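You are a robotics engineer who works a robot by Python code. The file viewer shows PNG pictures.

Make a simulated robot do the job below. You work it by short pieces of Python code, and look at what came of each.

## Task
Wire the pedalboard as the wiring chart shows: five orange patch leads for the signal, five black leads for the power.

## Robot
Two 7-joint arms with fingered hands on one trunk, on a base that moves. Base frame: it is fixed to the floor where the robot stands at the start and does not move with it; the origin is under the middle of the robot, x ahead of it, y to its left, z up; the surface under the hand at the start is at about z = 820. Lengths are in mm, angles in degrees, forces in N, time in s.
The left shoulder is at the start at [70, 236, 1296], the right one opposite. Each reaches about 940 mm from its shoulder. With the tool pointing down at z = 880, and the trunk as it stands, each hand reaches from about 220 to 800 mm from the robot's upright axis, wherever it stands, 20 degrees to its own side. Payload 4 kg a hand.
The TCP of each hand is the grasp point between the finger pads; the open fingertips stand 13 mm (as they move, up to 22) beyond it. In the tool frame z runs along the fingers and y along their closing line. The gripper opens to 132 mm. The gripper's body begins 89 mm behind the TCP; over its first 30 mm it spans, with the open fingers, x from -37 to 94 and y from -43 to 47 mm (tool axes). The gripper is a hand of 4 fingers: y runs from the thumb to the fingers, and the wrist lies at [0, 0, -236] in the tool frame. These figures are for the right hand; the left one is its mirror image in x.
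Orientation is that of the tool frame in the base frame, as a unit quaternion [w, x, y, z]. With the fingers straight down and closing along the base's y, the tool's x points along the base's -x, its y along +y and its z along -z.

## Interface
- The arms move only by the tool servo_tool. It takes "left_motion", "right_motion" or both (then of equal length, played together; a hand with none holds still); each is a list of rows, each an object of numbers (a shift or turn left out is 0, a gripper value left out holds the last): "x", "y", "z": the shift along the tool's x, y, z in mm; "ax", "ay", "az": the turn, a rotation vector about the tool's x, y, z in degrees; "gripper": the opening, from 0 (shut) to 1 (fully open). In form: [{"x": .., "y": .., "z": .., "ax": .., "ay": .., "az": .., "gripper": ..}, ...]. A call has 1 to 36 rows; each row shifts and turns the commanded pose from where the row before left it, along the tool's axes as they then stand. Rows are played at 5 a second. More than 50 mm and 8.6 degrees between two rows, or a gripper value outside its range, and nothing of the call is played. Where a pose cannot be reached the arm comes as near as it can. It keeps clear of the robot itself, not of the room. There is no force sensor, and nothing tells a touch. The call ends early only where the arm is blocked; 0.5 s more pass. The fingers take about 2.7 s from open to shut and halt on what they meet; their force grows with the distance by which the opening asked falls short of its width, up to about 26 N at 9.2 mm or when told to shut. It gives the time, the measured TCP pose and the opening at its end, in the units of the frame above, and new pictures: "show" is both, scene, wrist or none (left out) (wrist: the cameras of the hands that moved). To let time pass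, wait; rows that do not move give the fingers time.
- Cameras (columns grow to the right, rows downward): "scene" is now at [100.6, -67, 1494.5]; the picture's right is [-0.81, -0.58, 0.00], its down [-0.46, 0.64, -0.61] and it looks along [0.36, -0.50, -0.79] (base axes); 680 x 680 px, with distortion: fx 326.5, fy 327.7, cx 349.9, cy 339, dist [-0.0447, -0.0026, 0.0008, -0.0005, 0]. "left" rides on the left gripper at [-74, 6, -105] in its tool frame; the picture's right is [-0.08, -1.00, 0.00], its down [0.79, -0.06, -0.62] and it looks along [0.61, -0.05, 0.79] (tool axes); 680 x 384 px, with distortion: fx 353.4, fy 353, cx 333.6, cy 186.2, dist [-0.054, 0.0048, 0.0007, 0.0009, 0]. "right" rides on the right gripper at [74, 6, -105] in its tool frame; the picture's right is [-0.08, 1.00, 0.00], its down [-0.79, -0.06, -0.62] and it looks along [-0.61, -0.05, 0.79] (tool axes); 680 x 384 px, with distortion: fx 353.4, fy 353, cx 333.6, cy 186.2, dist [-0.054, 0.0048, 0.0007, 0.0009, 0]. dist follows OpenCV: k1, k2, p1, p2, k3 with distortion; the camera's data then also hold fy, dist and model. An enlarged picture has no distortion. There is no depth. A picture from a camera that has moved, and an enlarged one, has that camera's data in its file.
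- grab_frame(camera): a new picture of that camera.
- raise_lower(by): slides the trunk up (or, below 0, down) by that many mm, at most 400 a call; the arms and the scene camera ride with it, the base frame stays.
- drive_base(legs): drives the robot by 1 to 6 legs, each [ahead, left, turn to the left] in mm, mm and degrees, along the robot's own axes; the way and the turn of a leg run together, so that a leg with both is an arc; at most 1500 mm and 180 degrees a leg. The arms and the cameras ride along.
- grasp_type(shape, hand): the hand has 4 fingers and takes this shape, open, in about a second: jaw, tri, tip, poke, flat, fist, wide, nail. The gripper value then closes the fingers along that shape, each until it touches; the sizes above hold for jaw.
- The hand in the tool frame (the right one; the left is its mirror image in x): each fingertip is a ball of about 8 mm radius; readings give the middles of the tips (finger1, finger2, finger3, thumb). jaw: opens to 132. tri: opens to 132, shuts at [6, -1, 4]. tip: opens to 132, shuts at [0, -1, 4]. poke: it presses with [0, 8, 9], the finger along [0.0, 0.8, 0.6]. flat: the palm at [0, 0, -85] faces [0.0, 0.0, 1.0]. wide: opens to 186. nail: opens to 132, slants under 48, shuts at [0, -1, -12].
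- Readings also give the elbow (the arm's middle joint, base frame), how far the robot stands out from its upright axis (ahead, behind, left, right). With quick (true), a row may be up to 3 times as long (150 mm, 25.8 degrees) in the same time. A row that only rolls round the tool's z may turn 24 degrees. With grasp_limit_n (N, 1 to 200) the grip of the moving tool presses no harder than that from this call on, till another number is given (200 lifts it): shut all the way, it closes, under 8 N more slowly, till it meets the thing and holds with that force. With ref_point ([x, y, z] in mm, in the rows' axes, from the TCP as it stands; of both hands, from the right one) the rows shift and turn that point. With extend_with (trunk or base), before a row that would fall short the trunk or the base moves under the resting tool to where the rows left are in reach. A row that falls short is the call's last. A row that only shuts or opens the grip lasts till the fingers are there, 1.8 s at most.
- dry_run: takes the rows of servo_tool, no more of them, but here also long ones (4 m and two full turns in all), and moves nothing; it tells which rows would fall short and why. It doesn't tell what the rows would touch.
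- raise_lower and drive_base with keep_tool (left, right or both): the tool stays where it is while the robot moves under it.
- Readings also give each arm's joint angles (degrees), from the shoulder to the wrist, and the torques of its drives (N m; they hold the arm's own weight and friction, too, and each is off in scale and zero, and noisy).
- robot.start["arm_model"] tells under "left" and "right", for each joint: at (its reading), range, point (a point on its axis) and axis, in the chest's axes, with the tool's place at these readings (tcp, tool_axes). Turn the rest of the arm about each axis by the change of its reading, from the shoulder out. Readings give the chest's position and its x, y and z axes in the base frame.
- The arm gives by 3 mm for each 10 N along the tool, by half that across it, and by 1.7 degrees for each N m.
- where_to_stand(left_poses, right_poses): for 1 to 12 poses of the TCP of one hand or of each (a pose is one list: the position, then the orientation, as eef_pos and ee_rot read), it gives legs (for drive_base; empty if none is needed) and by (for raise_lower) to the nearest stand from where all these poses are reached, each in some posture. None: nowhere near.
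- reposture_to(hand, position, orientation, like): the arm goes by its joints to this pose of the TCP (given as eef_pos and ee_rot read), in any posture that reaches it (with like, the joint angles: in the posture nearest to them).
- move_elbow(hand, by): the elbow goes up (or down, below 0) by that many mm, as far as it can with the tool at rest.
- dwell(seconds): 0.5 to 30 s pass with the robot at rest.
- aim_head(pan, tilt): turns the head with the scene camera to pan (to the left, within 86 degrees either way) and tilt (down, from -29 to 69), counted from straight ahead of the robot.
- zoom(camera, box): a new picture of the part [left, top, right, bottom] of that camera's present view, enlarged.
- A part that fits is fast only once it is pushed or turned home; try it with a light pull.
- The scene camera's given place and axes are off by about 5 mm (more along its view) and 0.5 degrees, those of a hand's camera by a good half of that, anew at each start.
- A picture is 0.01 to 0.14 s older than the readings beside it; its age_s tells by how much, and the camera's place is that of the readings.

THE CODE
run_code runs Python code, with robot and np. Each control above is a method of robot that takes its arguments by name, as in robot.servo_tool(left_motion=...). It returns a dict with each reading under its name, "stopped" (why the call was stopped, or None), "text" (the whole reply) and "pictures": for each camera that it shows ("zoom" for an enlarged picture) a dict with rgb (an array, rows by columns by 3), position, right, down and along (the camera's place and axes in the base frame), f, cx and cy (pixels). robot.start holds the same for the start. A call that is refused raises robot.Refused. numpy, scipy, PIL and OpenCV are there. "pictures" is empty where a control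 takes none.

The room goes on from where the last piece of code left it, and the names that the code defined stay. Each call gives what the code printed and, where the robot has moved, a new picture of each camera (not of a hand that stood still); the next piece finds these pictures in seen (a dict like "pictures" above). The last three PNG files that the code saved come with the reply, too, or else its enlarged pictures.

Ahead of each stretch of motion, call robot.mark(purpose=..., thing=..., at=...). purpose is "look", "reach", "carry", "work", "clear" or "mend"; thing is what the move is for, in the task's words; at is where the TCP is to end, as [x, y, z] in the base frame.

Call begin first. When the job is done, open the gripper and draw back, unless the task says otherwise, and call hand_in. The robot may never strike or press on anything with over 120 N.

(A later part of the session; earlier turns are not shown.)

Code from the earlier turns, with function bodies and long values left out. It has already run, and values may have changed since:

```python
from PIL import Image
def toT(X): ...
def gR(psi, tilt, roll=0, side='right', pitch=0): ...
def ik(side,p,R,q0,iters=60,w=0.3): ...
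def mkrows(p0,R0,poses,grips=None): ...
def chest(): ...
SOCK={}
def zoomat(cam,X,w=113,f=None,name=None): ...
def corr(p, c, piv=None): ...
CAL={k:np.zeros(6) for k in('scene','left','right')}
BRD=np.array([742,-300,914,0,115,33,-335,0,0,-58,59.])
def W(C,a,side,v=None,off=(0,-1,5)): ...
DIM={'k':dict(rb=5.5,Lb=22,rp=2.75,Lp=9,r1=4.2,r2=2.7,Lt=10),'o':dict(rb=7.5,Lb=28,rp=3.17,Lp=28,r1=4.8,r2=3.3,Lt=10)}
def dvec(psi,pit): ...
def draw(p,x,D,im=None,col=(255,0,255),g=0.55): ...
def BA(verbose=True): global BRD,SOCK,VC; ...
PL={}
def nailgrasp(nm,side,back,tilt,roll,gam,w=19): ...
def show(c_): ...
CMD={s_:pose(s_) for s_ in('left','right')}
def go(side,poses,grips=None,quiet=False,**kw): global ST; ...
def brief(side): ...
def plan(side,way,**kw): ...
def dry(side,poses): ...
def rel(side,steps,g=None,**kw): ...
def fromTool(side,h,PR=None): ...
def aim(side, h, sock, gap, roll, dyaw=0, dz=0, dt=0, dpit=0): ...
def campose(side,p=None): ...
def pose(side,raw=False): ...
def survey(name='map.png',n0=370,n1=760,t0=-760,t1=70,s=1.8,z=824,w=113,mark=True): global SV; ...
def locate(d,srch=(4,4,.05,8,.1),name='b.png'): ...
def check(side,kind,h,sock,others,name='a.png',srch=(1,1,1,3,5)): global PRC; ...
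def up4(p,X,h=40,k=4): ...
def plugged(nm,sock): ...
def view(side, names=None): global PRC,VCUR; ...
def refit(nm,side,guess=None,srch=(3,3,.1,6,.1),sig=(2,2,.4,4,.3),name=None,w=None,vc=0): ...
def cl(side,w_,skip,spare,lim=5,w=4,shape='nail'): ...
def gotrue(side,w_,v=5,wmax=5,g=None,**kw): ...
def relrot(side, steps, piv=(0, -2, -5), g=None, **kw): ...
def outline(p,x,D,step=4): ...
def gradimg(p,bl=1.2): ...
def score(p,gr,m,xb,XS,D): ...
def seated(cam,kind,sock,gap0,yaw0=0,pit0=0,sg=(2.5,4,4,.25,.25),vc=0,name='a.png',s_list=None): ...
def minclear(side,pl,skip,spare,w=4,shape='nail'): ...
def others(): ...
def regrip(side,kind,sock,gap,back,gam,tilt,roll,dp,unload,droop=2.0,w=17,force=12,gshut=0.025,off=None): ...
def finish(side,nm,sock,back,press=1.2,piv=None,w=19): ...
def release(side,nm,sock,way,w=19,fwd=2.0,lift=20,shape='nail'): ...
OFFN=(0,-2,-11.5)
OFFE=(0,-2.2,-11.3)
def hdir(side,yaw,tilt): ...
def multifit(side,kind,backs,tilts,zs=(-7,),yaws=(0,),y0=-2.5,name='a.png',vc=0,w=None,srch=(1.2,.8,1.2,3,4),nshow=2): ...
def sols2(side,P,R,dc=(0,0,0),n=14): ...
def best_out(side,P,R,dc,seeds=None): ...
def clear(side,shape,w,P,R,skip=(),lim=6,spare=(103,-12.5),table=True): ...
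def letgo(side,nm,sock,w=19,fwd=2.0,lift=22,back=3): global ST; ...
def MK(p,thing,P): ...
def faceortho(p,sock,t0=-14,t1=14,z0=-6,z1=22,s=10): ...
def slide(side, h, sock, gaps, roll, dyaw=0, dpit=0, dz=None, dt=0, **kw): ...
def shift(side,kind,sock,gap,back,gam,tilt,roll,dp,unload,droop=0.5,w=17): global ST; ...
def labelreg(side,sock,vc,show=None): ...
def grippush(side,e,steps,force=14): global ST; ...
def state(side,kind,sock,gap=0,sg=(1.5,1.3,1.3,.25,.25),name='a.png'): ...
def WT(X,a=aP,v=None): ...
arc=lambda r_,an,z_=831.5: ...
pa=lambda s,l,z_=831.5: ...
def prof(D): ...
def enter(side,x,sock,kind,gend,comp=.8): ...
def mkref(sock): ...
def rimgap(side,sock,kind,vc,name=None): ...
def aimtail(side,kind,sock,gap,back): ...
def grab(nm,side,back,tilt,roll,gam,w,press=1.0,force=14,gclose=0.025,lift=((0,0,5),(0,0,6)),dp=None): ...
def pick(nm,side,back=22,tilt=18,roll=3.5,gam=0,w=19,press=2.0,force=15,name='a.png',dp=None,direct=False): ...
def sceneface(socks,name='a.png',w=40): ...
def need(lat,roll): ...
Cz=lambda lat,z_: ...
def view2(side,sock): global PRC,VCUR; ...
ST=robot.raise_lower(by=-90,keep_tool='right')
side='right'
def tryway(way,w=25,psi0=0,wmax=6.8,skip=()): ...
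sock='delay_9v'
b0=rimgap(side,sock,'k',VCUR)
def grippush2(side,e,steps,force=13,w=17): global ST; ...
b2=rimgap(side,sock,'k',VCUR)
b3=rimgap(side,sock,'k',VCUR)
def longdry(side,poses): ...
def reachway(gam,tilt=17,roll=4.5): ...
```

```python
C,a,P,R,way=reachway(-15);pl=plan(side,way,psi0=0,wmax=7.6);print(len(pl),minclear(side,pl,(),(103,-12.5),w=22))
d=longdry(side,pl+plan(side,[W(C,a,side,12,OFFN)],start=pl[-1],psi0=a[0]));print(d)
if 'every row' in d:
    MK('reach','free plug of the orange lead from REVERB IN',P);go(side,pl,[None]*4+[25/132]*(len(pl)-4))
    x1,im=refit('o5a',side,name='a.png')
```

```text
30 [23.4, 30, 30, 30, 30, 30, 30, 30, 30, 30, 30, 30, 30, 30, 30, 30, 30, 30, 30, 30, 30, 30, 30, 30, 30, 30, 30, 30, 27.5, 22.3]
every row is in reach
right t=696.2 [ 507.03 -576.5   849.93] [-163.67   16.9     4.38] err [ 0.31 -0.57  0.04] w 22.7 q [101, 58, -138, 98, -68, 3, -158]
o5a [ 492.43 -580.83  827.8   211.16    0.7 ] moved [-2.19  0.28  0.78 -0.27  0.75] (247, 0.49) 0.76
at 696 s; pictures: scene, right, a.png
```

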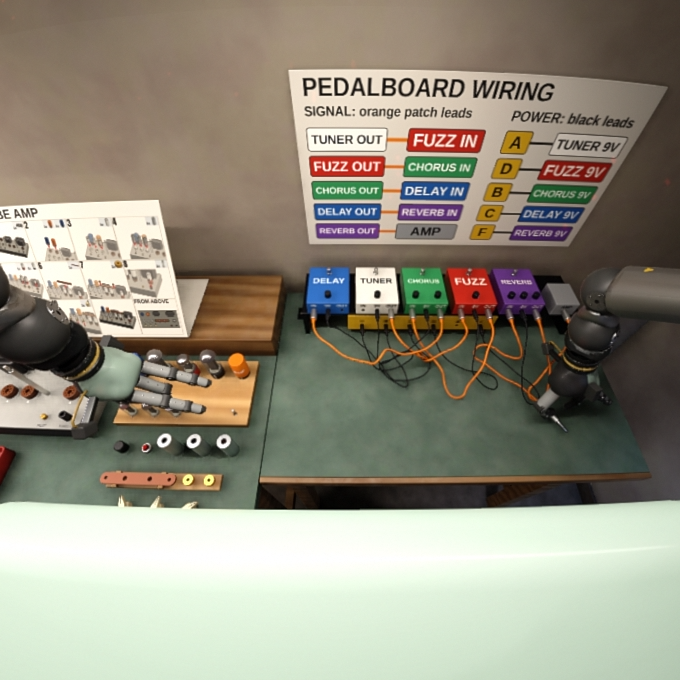

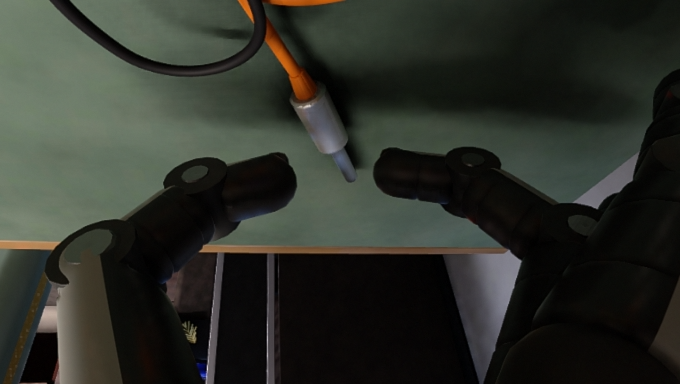

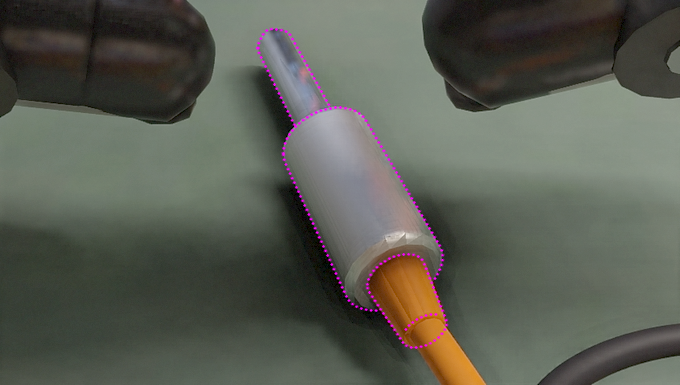

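```python
PL['o5a']=x1.copy();PL['o5a'][2]=827.4
h=pick('o5a',side,back=19.5,tilt=18,roll=4.4,gam=-11,w=25,press=1.8,force=15,dp=np.array([0.2,-0.6,0.0]))
```

```text
right t=697.5 [ 507.56 -574.3   820.35] [-160.01   17.76    4.01] err [ 1.   -0.28  1.84] w 23.0 q [92, 56, -133, 94, -67, 0, -162]
right t=699.0 [ 507.62 -575.02  818.8 ] [-160.11   17.91    4.6 ] err [ 1.05 -1.    0.3 ] w 10.9 q [92, 56, -133, 94, -67, 0, -162]
right t=701.2 [ 506.94 -574.13  833.3 ] [-160.07   17.9     4.33] err [ 0.38 -0.11 -2.21] w 5.5 q [94, 57, -133, 95, -69, 0, -162]
0.469 back 15.7 axis at pinch [-1.27 -3.07] yaw/tilt -0.1 17.2
0.451 back 15.4 axis at pinch [-1.19 -3.26] yaw/tilt 0.1 13.8
0.375 back 15.7 axis at pinch [-1.45 -3.93] yaw/tilt -0.0 16.6
0.340 back 15.8 axis at pinch [-0.7  -3.19] yaw/tilt 4.0 11.3
0.323 back 18.7 axis at pinch [-1.28 -3.43] yaw/tilt 0.0 16.5
in hand [-16.3   -1.41   2.39] yaw/tilt 0.2 12.7 world [ 491.11 -578.15  835.92 -160.23    5.2 ] (440, 0.51) score 0.61
at 701 s; pictures: scene, right, a.png
```

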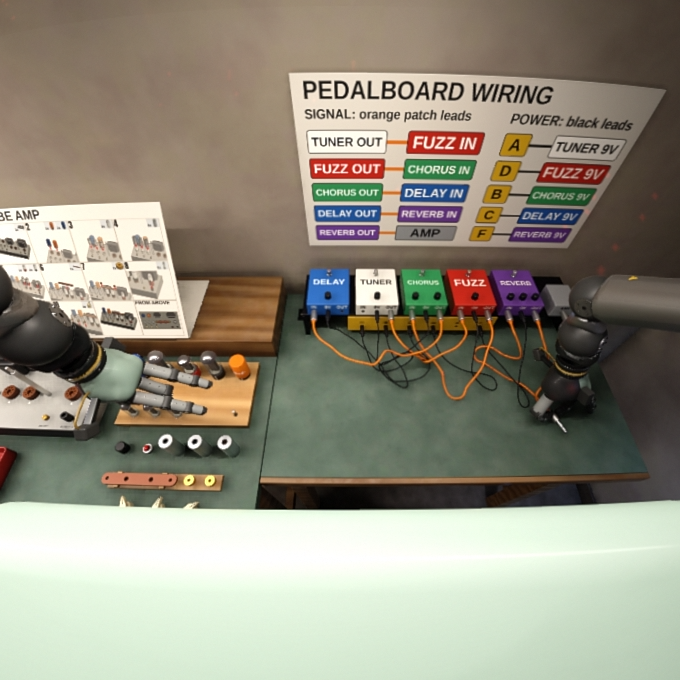

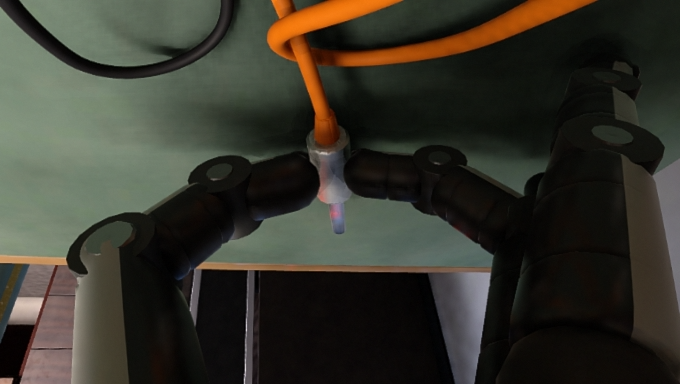

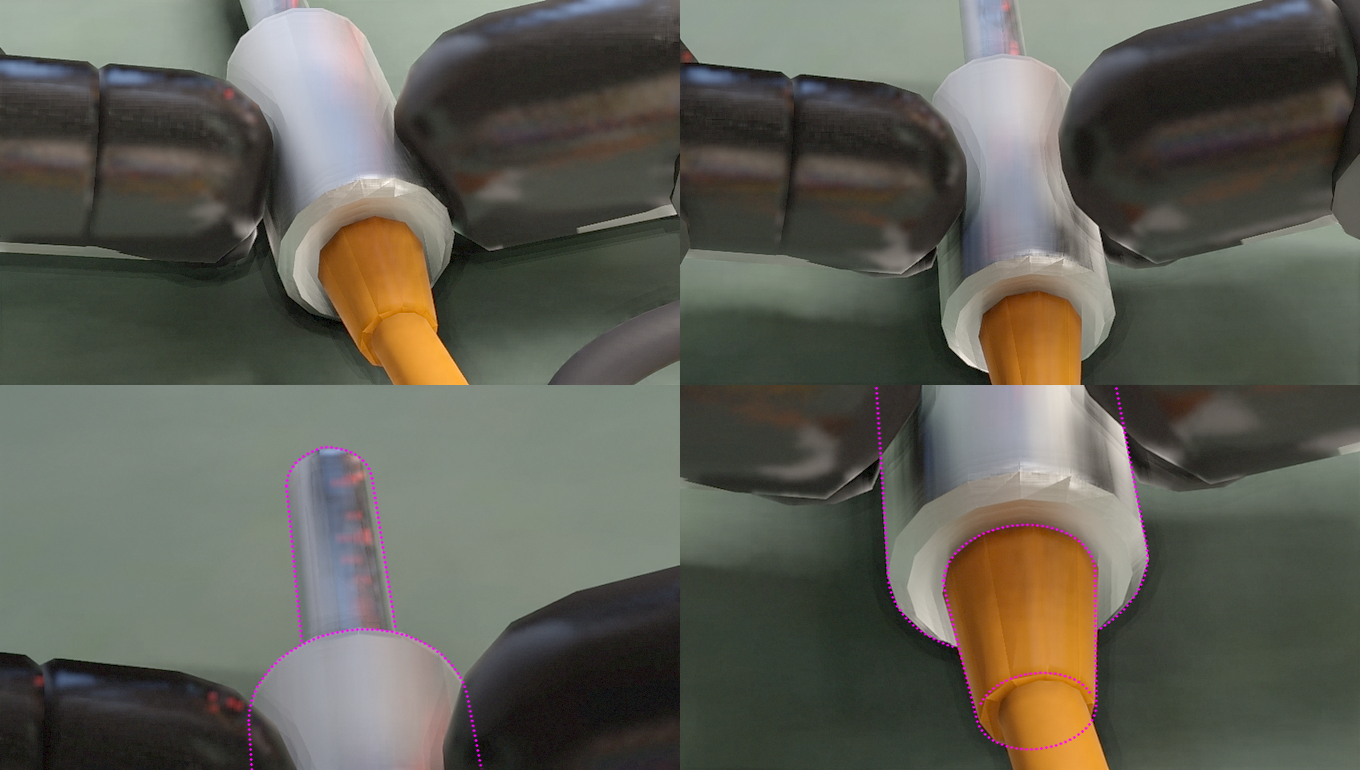

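```python
h2=multifit(side,'o',(15,17),(10,13,16),(-1.5,-3,-5),(0,),name='b.png',srch=(.8,.5,.8,2,2))
x_=fromTool(side,h);ps=corr(zoomat('scene',x_[:3]-12*dvec(x_[3],0),30),CAL['scene']+VC[('scene',2)])
Image.fromarray(np.hstack([ps['rgb'],draw(ps,x_,DIM['o'])])).save('a.png');print(ST['right_fingertips'],pose(side)[0])
```

```text
0.553 back 16.9 axis at pinch [-1.58 -0.94] yaw/tilt 0.4 12.5
0.550 back 17.1 axis at pinch [-1.61 -0.94] yaw/tilt 0.4 12.6
0.542 back 17.5 axis at pinch [-1.56 -0.31] yaw/tilt 0.4 12.5
0.542 back 16.5 axis at pinch [-1.49 -1.45] yaw/tilt 0.2 12.6
0.537 back 15.7 axis at pinch [-1.47 -2.26] yaw/tilt 0.3 13.1
[[22.7, 85.5, 1.5], [0.2, 9.9, -9.9], [-23.0, 81.1, 1.2], [0.1, -15.0, -11.7]] [ 506.94 -574.13  833.3 ]
at 701 s; pictures: b.png, a.png
```

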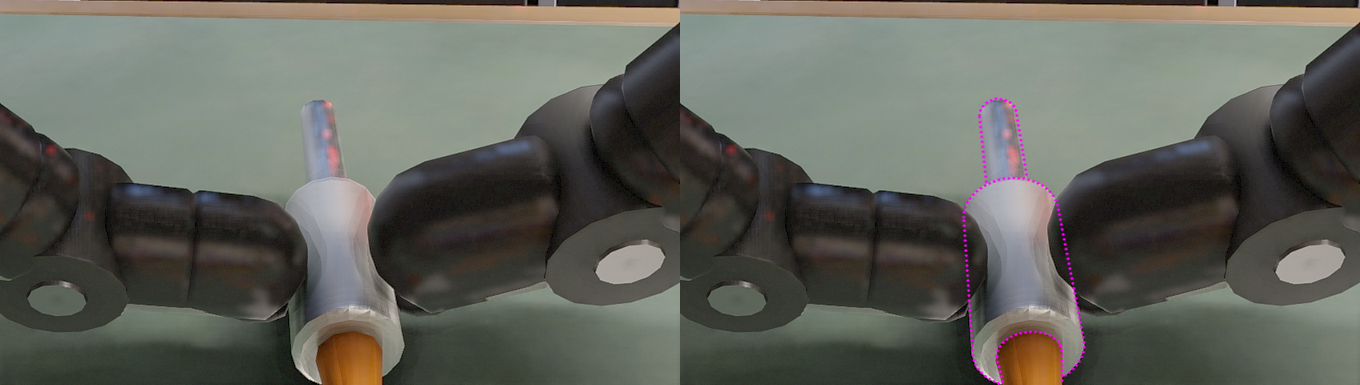

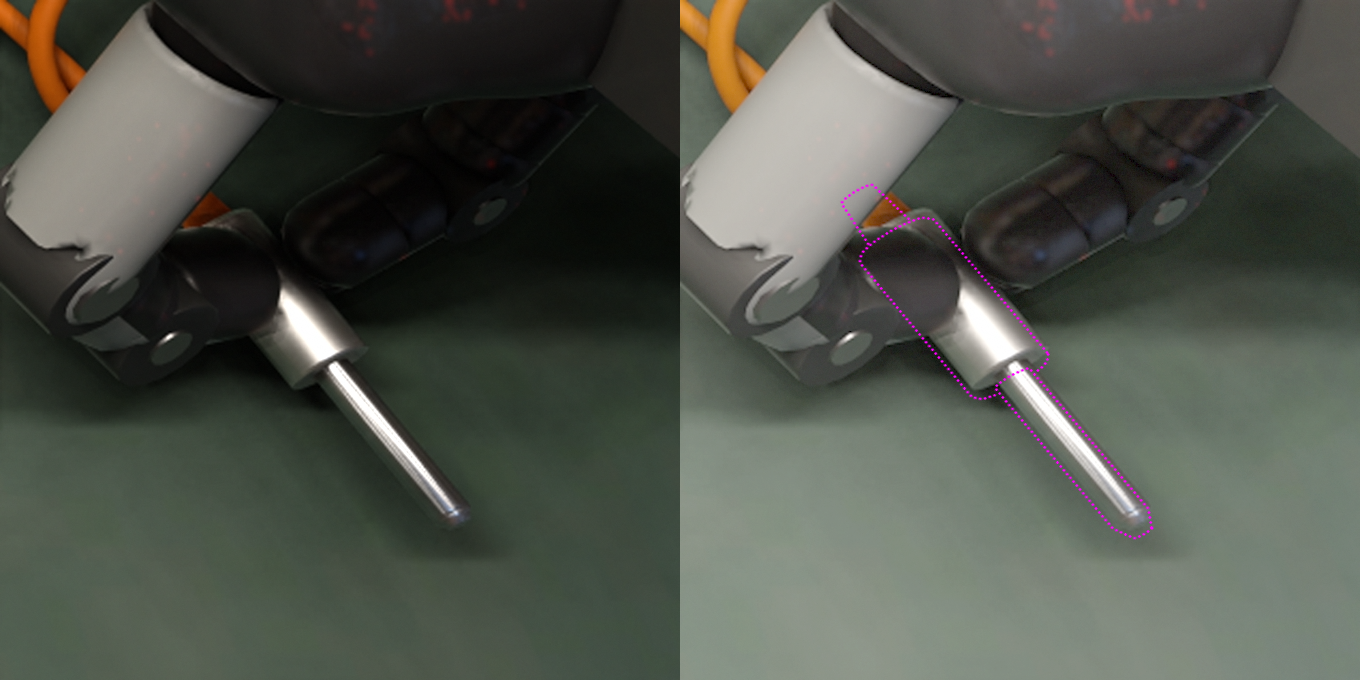

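```python
MK('mend','free plug of the orange lead from REVERB IN (grip too shallow)',CMD[side][0]-[0,0,16])
P,R=CMD[side];P1=P-[0,0,9]
rows=mkrows(P,R,[(P-[0,0,4.5],R),(P1,R)],[0.0,0.0])+[dict(gripper=21/132)]
ST=robot.servo_tool(right_motion=rows);CMD[side]=(P1,R);brief(side)
PL['o5a']=np.array([491.5,-579,827.1,204,0]);x1,im=refit('o5a',side,srch=(3,3,.1,7,.1),name='a.png')
```

```text
right t=703.3 [ 506.83 -575.26  826.4 ] [-159.96   18.07    4.38] err [ 0.27 -1.24 -0.11] w 21.4 q [93, 56, -133, 94, -68, 0, -162]
o5a [ 492.35 -580.58  827.61  201.31    0.66] moved [ 0.85 -1.58  0.51 -2.69  0.66] (225, 0.48) 0.81
at 703 s; pictures: scene, right, a.png
```

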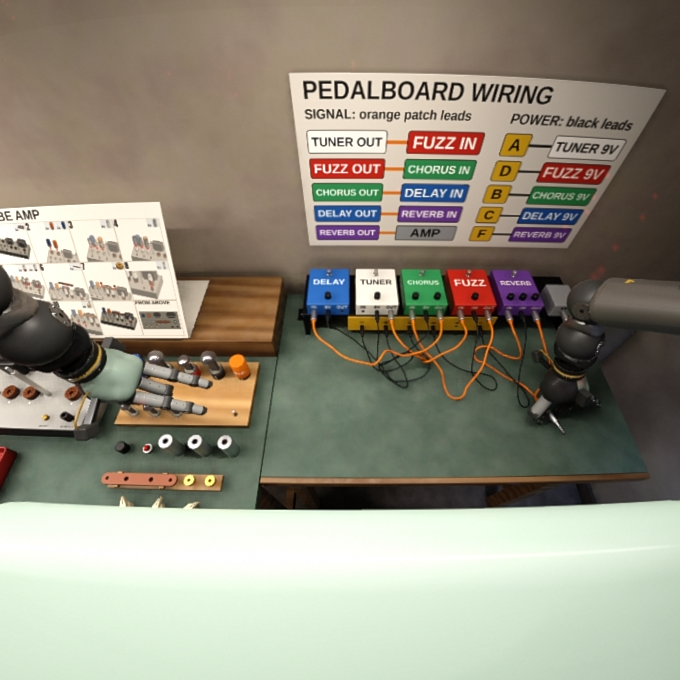

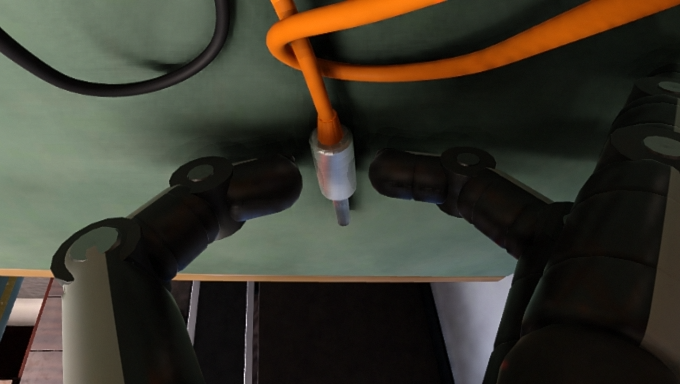

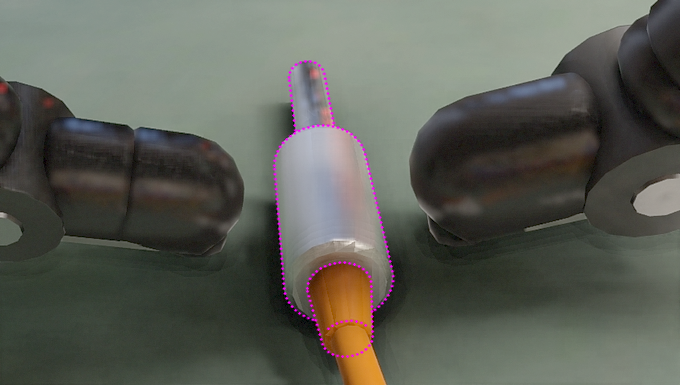

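```python
PL['o5a']=x1.copy();PL['o5a'][2]=827.4
h=pick('o5a',side,back=19,tilt=18,roll=4.2,gam=2.5,w=21,press=1.5,force=15,dp=np.array([0.5,-1.0,0.0]),direct=True);print(ST['right_fingertips'])
```

```text
right t=704.3 [ 508.22 -577.43  819.59] [-156.18   17.95    3.8 ] err [ 0.79 -0.77  1.01] w 21.8 q [93, 56, -132, 94, -68, -1, -166]
right t=705.4 [ 508.61 -577.46  818.09] [-156.22   18.06    3.93] err [ 1.18 -0.8  -0.49] w 12.0 q [92, 56, -132, 94, -68, -1, -166]
right t=707.6 [ 507.17 -576.7   836.33] [-156.3    18.09    4.06] err [-0.26 -0.03  0.75] w 8.0 q [95, 58, -132, 96, -70, -1, -165]
0.618 back 19.1 axis at pinch [-1.56 -6.03] yaw/tilt -0.8 15.7
0.610 back 19.1 axis at pinch [-1.46 -6.16] yaw/tilt -1.0 16.1
0.608 back 18.2 axis at pinch [-1.48 -7.07] yaw/tilt -0.9 16.4
0.605 back 17.8 axis at pinch [-1.45 -7.5 ] yaw/tilt -1.0 16.6
in hand [-17.9   -1.75  -1.46] yaw/tilt -0.9 16.0 world [ 491.11 -581.3   843.14 -157.34    2.03] (418, 0.51) score 0.60
[[23.1, 89.2, -2.3], [0.1, 10.8, -10.2], [-23.5, 80.4, 3.3], [0.8, -14.8, -13.0]]
at 708 s; pictures: scene, right, a.png
```

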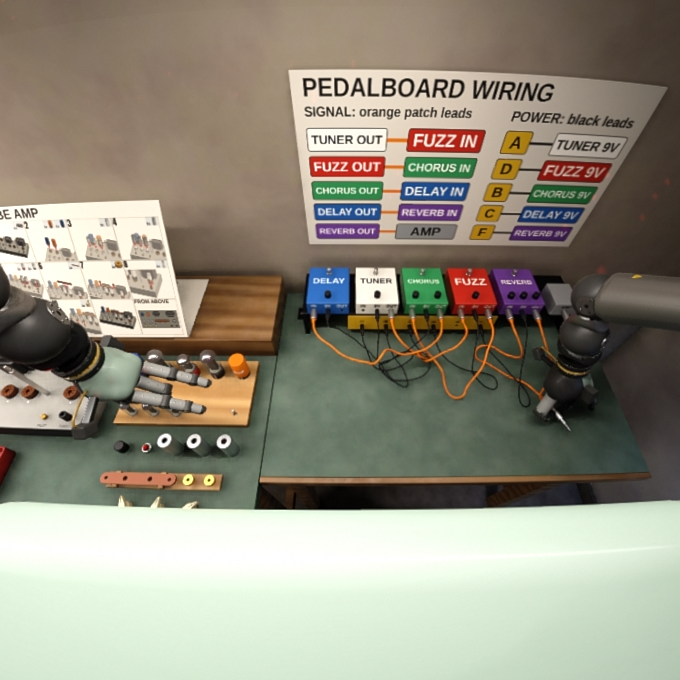

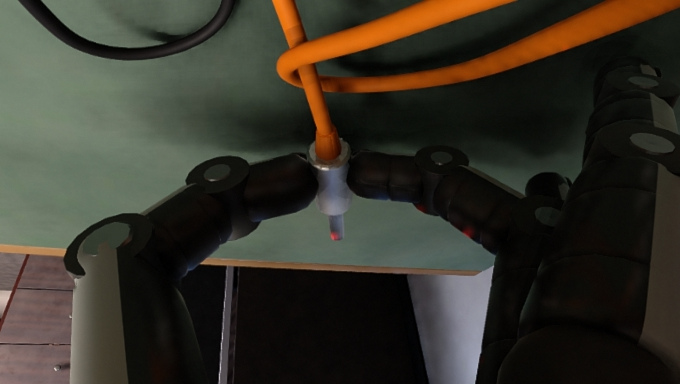

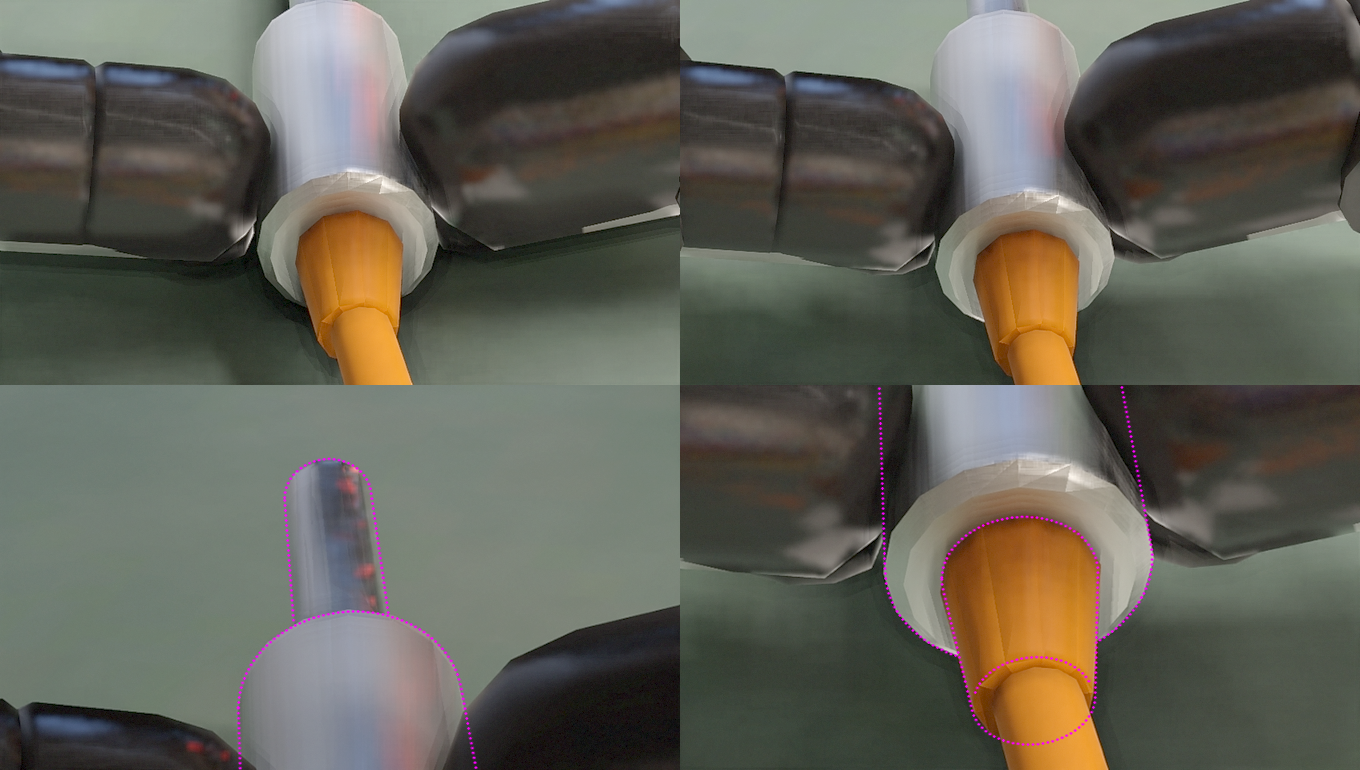

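```python
sock='delay_out';ANCH=SOCK['reverb_in']-[37,0,0]
def tailr(pl,h): return [int(np.linalg.norm(P_+R_@(h[0]-37*h[1])-ANCH)) for P_,R_ in pl]
way=[([455,-598,846],203,16,4,16),([400,-602,880],198,12,4,20),([372,-545,960],187,8,4,24),([375,-470,1020],173,8,4,24)]
pl=plan(side,way,psi0=203,wmax=6.8);print(len(pl),tailr(pl,h),minclear(side,pl,('o5a',),(90,-3),w=8));d=dry(side,pl);print(d)
if 'every row' in d:
    MK('carry','orange lead from REVERB IN to DELAY OUT',aim(side,h,sock,10,26)[0]);go(side,pl)
    h1=multifit(side,'o',(17,19.5),(0,8,16),(-6.5,),(-1,),name='b.png')
    Image.fromarray(zoomat('scene',np.array([560,-480,900.]),220)['rgb']).save('a.png')
```

```text
17 [209, 223, 236, 249, 263, 277, 290, 300, 306, 309, 312, 314, 314, 316, 318, 322, 323] [10.4, 12.2, 15.5, 19.7, 25.9, 30, 30, 30, 30, 30, 30, 30, 30, 30, 30, 30, 30]
right hand would fall short: row 15, 16, 17 (row 15: joint 4, 5 at its end (1 is at the shoulder); short by 12.0 mm and 2.0 degrees; the last pose is in reach with the trunk moved by 100.0 mm; with extend_with the robot looks for a place from which the rows are in reach)
at 708 s; pictures: scene
```

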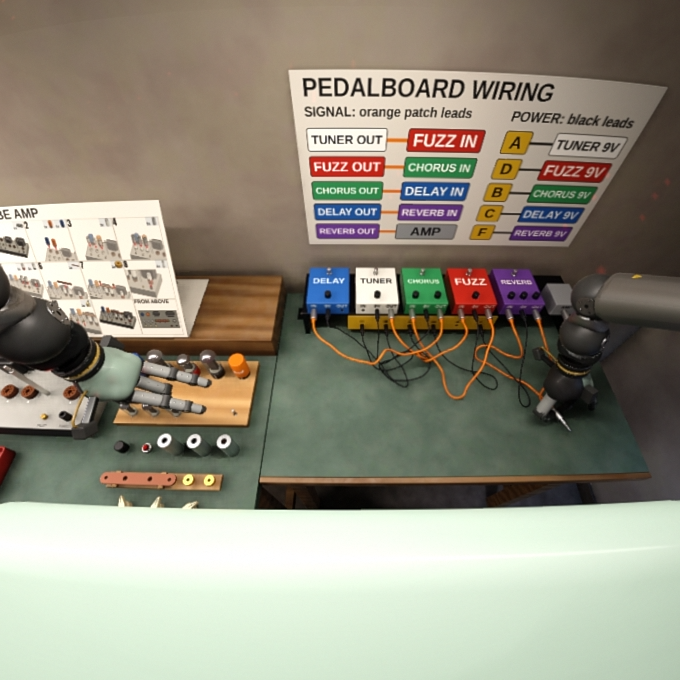

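```python
h_=(h[0],hdir(side,-1,8));w_=aim(side,h_,sock,44,26);print(w_)
def arc(mid):
    return [([455,-598,846],203,16,4,16),([392,-606,868],198,12,4,20)]+mid+[([590,-140,1005],62,8,14,26),([648,-104,955],20,8,22,16),(w_[0]+[-6,0,8],w_[1]+4,w_[2],25.5,10)]
cands={'a':[([372,-545,915],186,8,4,24),([400,-400,950],162,6,4,28),([470,-245,1015],120,6,6,28)],
'b':[([385,-560,950],186,6,4,24),([445,-420,1030],162,4,4,28),([505,-250,1055],120,5,6,28)],
'c':[([385,-560,930],186,6,4,24),([425,-410,985],160,4,4,28),([490,-245,1030],118,5,6,28)]}
for k,m_ in cands.items():
    pl=plan(side,arc(m_),psi0=203,wmax=7.4);print(k,len(pl),tailr(pl,h));print(longdry(side,pl[:36] if len(pl)<=36 else pl[::-2][::-1]))
```

```text
(array([676.3 , -95.47, 918.2 ]), np.float64(0.7588590987631274), np.float64(8.487784668124581), 26)
a 42 [209, 223, 236, 250, 266, 283, 299, 311, 313, 312, 311, 307, 302, 299, 296, 296, 298, 301, 305, 311, 318, 326, 334, 339, 342, 346, 349, 353, 357, 361, 365, 370, 374, 377, 381, 384, 387, 390, 393, 395, 397, 397]
every row is in reach
b 43 [209, 223, 237, 250, 267, 284, 300, 309, 306, 304, 303, 302, 297, 290, 283, 278, 274, 273, 276, 281, 289, 299, 310, 321, 329, 336, 342, 347, 352, 357, 361, 365, 369, 373, 376, 380, 384, 387, 390, 393, 395, 397, 397]
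right hand would fall short: row 14, 15, 16, 17, 18, 19, 20, 21, 22 (row 14: joint 1, 2 at its end (1 is at the shoulder); short by 23.0 mm and 7.0 degrees; another posture of the arm reaches the last pose; with extend_with the robot looks for a place from which the rows are in reach)
c 42 [209, 223, 236, 250, 266, 283, 300, 309, 306, 303, 301, 296, 290, 284, 280, 277, 278, 281, 286, 294, 302, 312, 322, 330, 336, 342, 347, 352, 356, 361, 365, 370, 373, 377, 380, 384, 387, 390, 393, 395, 397, 397]
right hand would fall short: row 13, 14, 15, 16, 17, 18, 19, 20, 21 (row 13: joint 1, 2 at its end (1 is at the shoulder); short by 31.0 mm and 10.0 degrees; another posture of the arm reaches the last pose; with extend_with the robot looks for a place from which the rows are in reach)
at 708 s; pictures: scene
```

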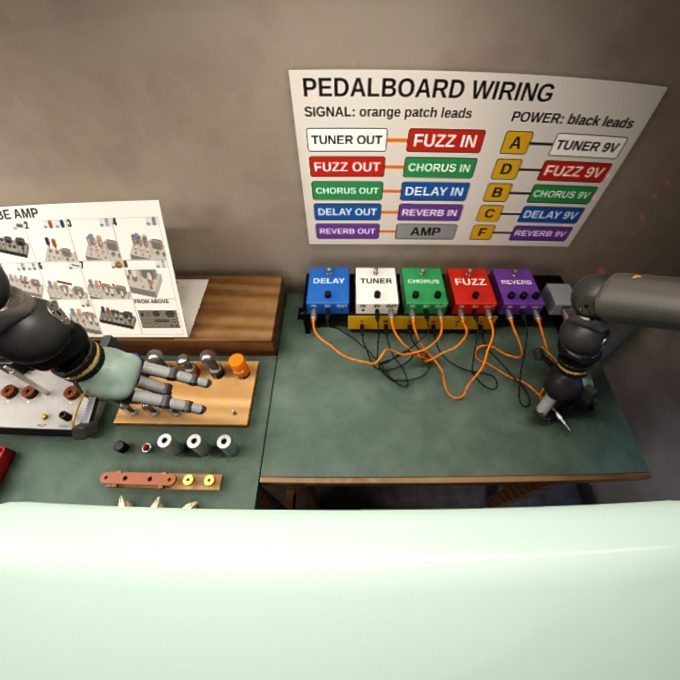

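```python
way=[([455,-598,846],203,16,4,16),([400,-604,862],198,12,4,20),([372,-575,878],191,9,4,20)]
pl=plan(side,way,psi0=203,wmax=6.8);print(len(pl),tailr(pl,h));d=dry(side,pl);print(d)
if 'every row' in d:
    MK('carry','orange lead from REVERB IN to DELAY OUT',aim(side,h,sock,10,26)[0]);go(side,pl)
    h1=multifit(side,'o',(17,19.5),(0,8,16),(-6.5,),(-1,),name='b.png')
    Image.fromarray(zoomat('scene',np.array([560,-520,860.]),200)['rgb']).save('a.png')
```

```text
10 [209, 223, 236, 249, 265, 282, 298, 310, 316, 318]
every row is in reach
right t=710.3 [ 371.32 -575.46  876.37] [-169.12    9.      3.77] err [-0.68 -0.46 -1.63] w 7.3 q [102, 92, -129, 126, -77, -16, -157]
0.703 back 18.6 axis at pinch [-1.37 -6.36] yaw/tilt -1.7 14.5
0.702 back 18.8 axis at pinch [-1.43 -6.07] yaw/tilt -1.5 14.6
0.697 back 19.3 axis at pinch [-1.51 -5.45] yaw/tilt -1.7 13.9
0.681 back 17.8 axis at pinch [-1.27 -7.08] yaw/tilt -1.7 14.8
0.679 back 19.1 axis at pinch [-1.54 -5.6 ] yaw/tilt -1.5 13.8
at 710 s; pictures: scene, right, b.png, a.png
```

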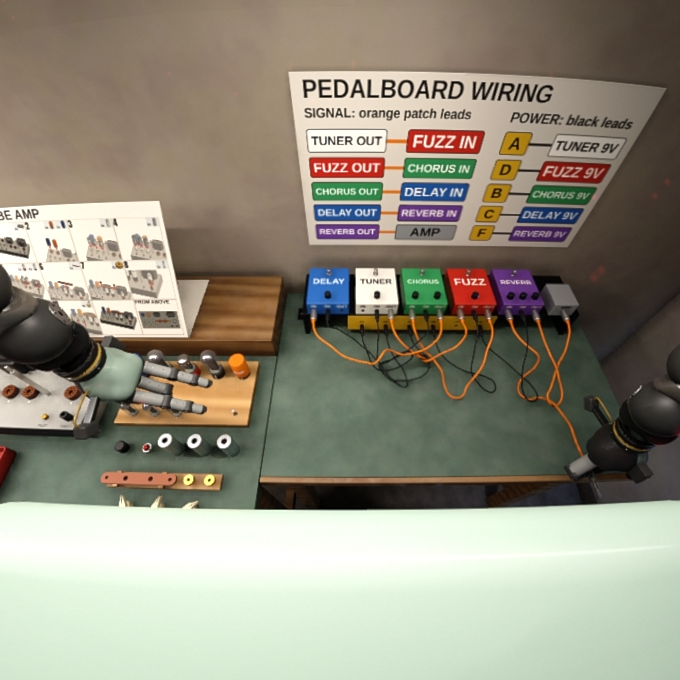

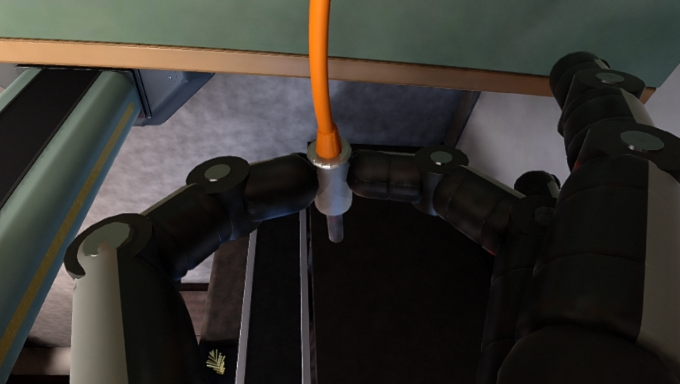

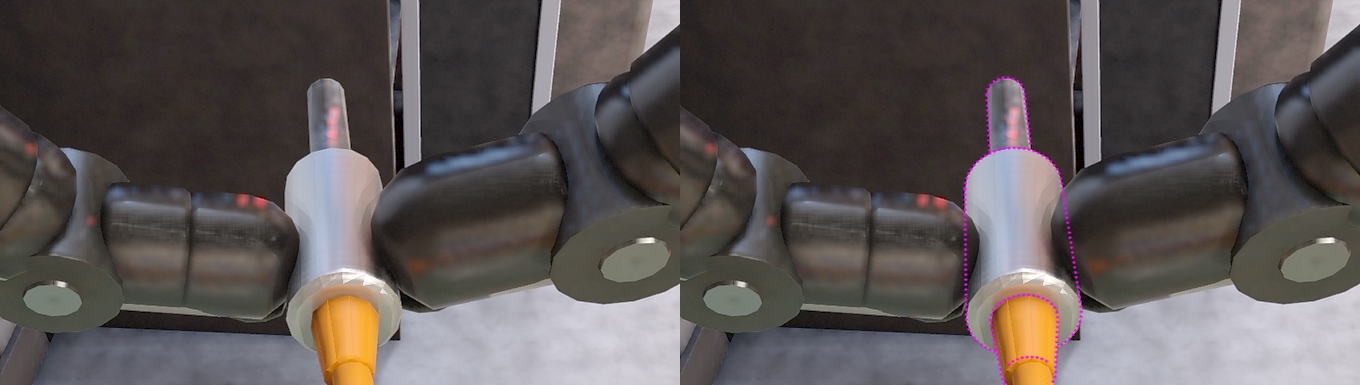

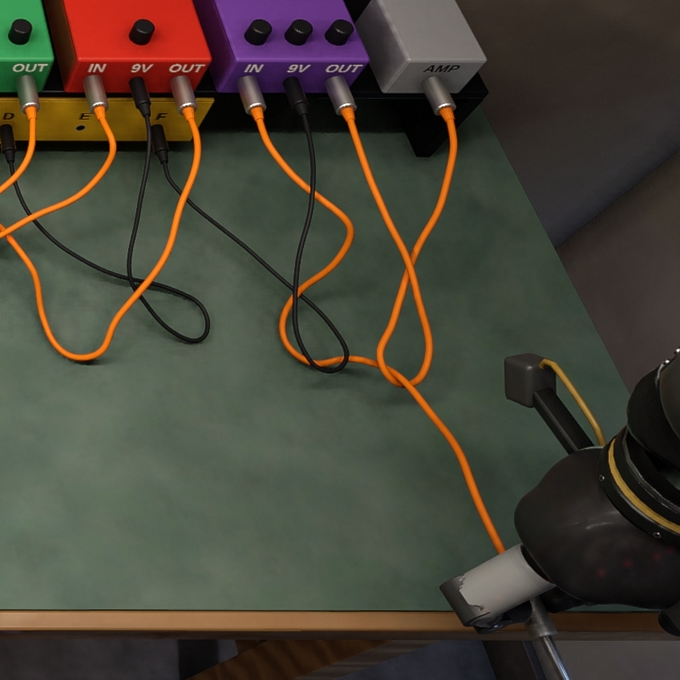

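```python
pz=corr(zoomat('scene',np.array([560,-520,860.]),200),CAL['scene']+VC[('scene',2)])
def bp(p,u,v,z):
    d=np.array(p['along'])+np.array(p['right'])*(u-p['cx'])/p['f']+np.array(p['down'])*(v-p['cy'])/p['f'];o=np.array(p['position']);return toT(o+d*(z-o[2])/d[2])
pts=[(258,118,921),(275,155,908),(310,192,888),(345,220,868),(350,240,857),(335,265,846),(300,288,835),(283,320,828),(290,350,824),(310,362,824),(370,360,825),(400,378,832),(440,420,835),(465,465,850),(490,530,875)]
X=np.array([bp(pz,*q) for q in pts]+[pose(side)[0]+pose(side)[1]@(h1[0]-37*h1[1])]);print(np.round(X));print(np.linalg.norm(np.diff(X,axis=0),axis=1).sum())
pts=[(348,120,921),(370,175,895),(405,255,855),(425,320,830),(428,360,824),(410,385,824),(385,370,832),(382,345,832),(405,280,840),(435,215,870),(452,150,905),(447,122,921)]
X4=np.array([bp(pz,*q) for q in pts]);print(np.linalg.norm(np.diff(X4,axis=0),axis=1).sum())
Image.fromarray(zoomat('scene',np.array([580,-525,835.]),60)['rgb']).save('a.png')
```

```text
[[ 701. -496.  921.]
 [ 676. -507.  908.]
 [ 657. -535.  888.]
 [ 645. -567.  868.]
 [ 635. -572.  857.]
 [ 620. -561.  846.]
 [ 606. -535.  835.]
 [ 583. -519.  828.]
 [ 561. -519.  824.]
 [ 551. -530.  824.]
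 [ 552. -574.  825.]
 [ 535. -586.  832.]
 [ 503. -600.  835.]
 [ 466. -594.  850.]
 [ 417. -575.  875.]
 [ 390. -570.  884.]]
472.31683759082836
445.0140853649794
at 710 s; pictures: a.png
```

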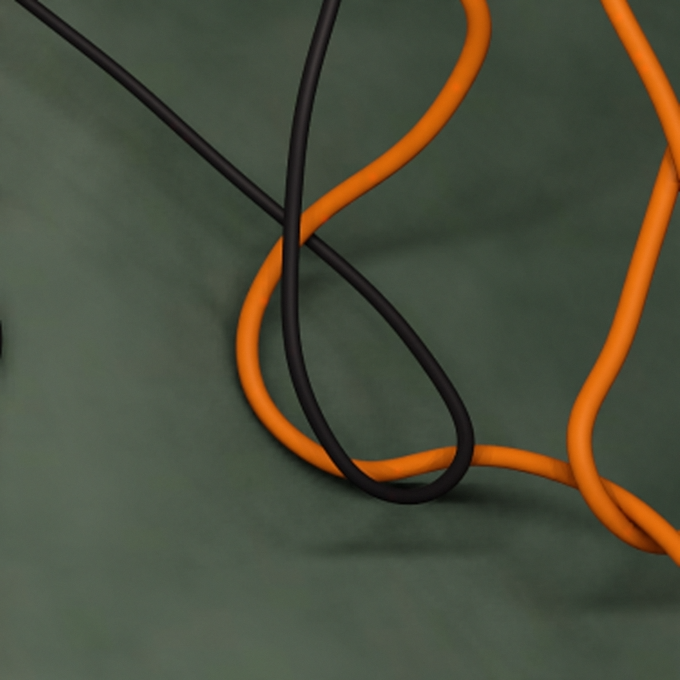

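```python
h=h1
way=[([376,-470,872],172,8,4,24),([402,-350,880],150,8,4,26),([440,-265,915],130,8,5,24)]
pl=plan(side,way,psi0=191,wmax=6.8);print(len(pl),tailr(pl,h));d=dry(side,pl);print(d)
if 'every row' in d:
    go(side,pl)
    h1=multifit(side,'o',(17,19.5),(0,8,16),(-6.5,),(-1,),name='b.png')
    Image.fromarray(zoomat('scene',np.array([570,-460,860.]),200)['rgb']).save('a.png')
```

```text
15 [315, 311, 309, 307, 306, 307, 307, 308, 310, 312, 316, 319, 322, 326, 327]
every row is in reach
right t=714.4 [ 439.73 -268.32  913.86] [130.     8.53   4.83] err [-0.27 -3.32 -1.14] w 6.1 q [91, 41, -111, 131, -71, -4, -42]
0.591 back 18.8 axis at pinch [-1.37 -4.36] yaw/tilt -0.9 8.1
0.583 back 17.7 axis at pinch [-1.14 -5.8 ] yaw/tilt -1.0 8.8
0.571 back 18.3 axis at pinch [-1.25 -4.94] yaw/tilt -1.1 8.8
0.568 back 17.6 axis at pinch [-1.18 -6.04] yaw/tilt -1.0 8.9
0.536 back 16.8 axis at pinch [-1.04 -6.83] yaw/tilt -1.2 9.2
at 714 s; pictures: scene, right, b.png, a.png
```

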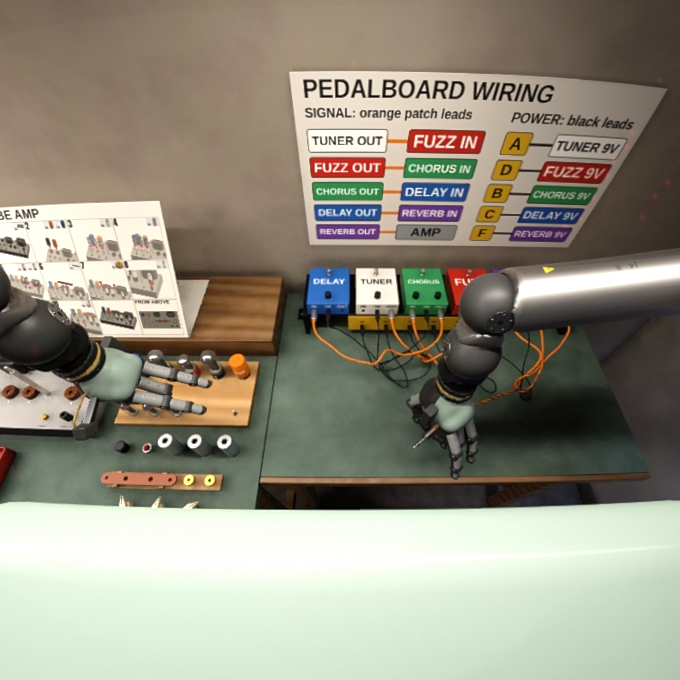

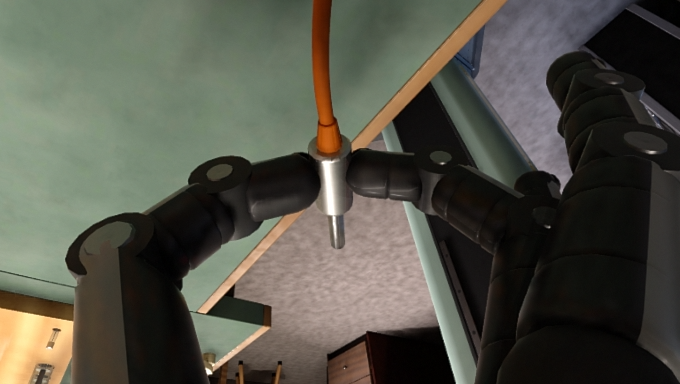

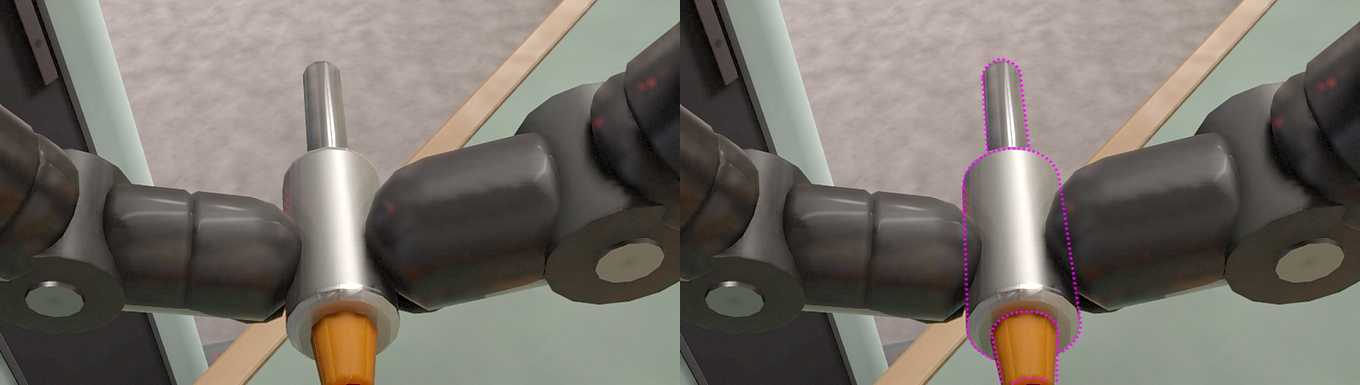

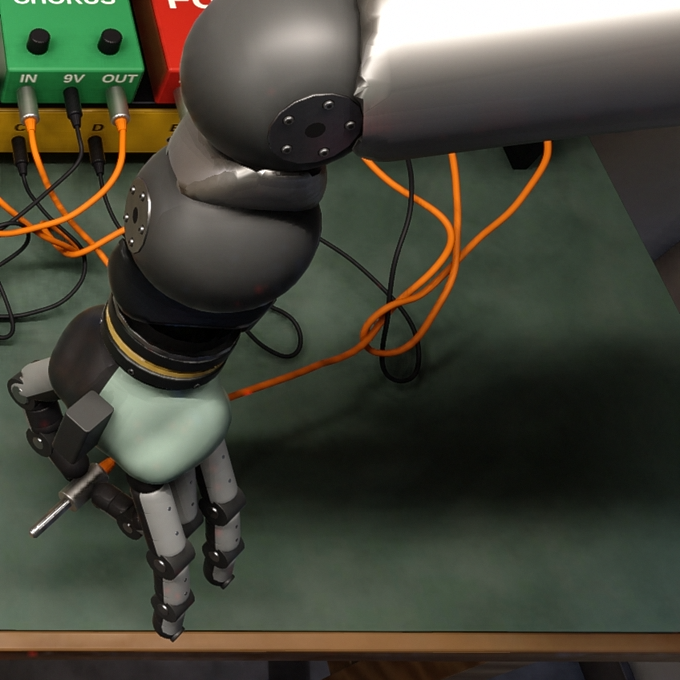

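```python
p_=zoomat('scene',np.array([595,-520,850.]),75);Image.fromarray((255*(p_['rgb']/255.)**.75).astype(np.uint8)).save('a.png')
p_=zoomat('scene',np.array([580,-505,840.]),32);Image.fromarray((255*(p_['rgb']/255.)**.75).astype(np.uint8)).save('b.png')
print(ST['right_fingertips'],ST['right_joint torques'])
```

```text
[[22.9, 78.2, 3.6], [0.1, 10.8, -10.2], [-22.5, 77.2, 3.5], [0.1, -14.2, -12.9]] [16.84, -0.67, 6.4, 1.98, 0.24, 0.03, -0.07]
at 714 s; pictures: a.png, b.png
```

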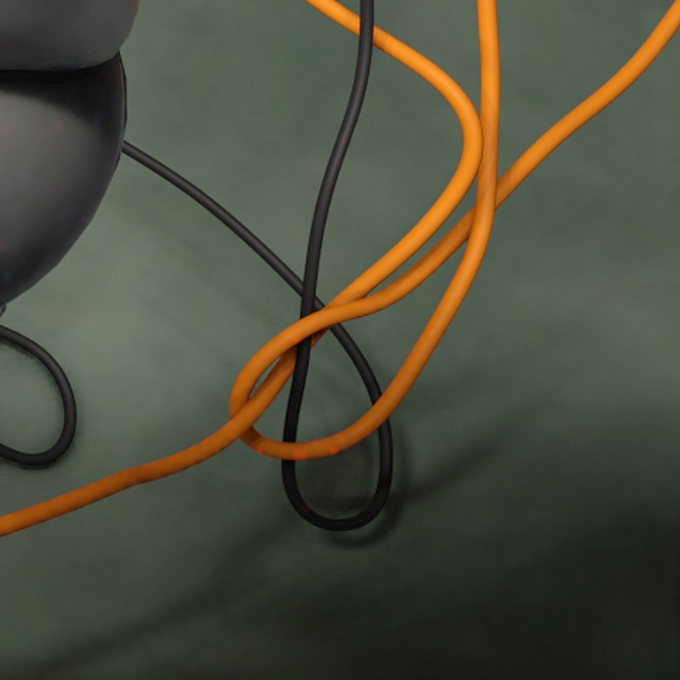

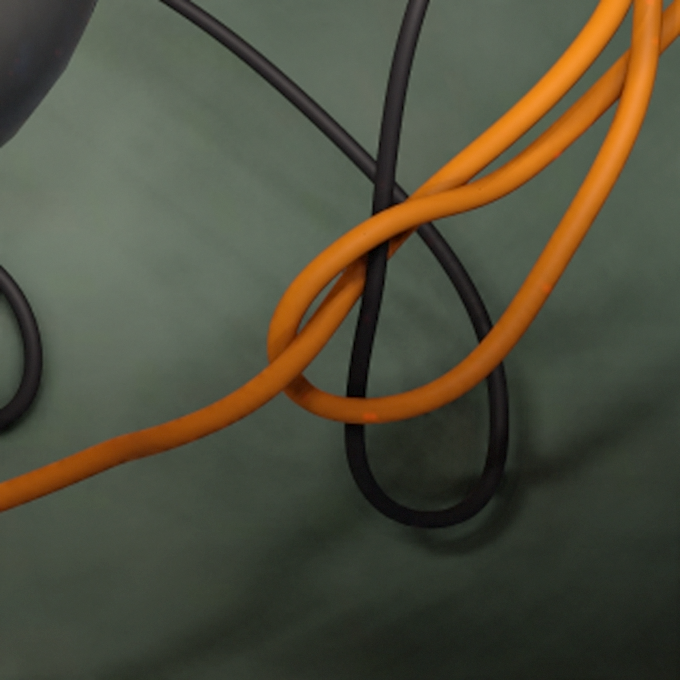

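```python
h=h1
way=[([500,-208,965],110,0,6,20),([560,-160,990],86,-3,9,18),([605,-130,982],60,0,13,16)]
pl=plan(side,way,psi0=130,wmax=6.5);print(len(pl),tailr(pl,h),minclear(side,pl,('o5a',),(80,3),w=7));d=dry(side,pl);print(d)
if 'every row' in d:
    go(side,pl)
    h1=multifit(side,'o',(17,19.5),(-6,1,8),(-5,),(-1,),name='b.png')
    p_=zoomat('scene',np.array([620,-380,870.]),240);Image.fromarray((255*(p_['rgb']/255.)**.8).astype(np.uint8)).save('a.png')
```

```text
15 [328, 328, 329, 331, 334, 337, 341, 345, 350, 354, 358, 362, 365, 368, 370] [30, 30, 30, 30, 30, 30, 30, 30, 30, 30, 30, 30, 30, 30, 30]
every row is in reach
right t=718.6 [ 603.45 -131.98  981.74] [60.06  0.45 13.1 ] err [-1.55 -1.98 -0.26] w 5.5 q [101, 15, -110, 92, -68, 22, 18]
0.581 back 18.5 axis at pinch [-1.35 -3.1 ] yaw/tilt -0.8 -1.6
0.580 back 17.6 axis at pinch [-1.23 -4.38] yaw/tilt -1.1 -0.9
0.576 back 17.5 axis at pinch [-1.27 -4.71] yaw/tilt -0.6 -0.8
0.570 back 17.4 axis at pinch [-1.18 -4.85] yaw/tilt -0.7 -0.2
0.570 back 19.0 axis at pinch [-1.37 -2.59] yaw/tilt -0.9 -1.6
at 719 s; pictures: scene, right, b.png, a.png
```

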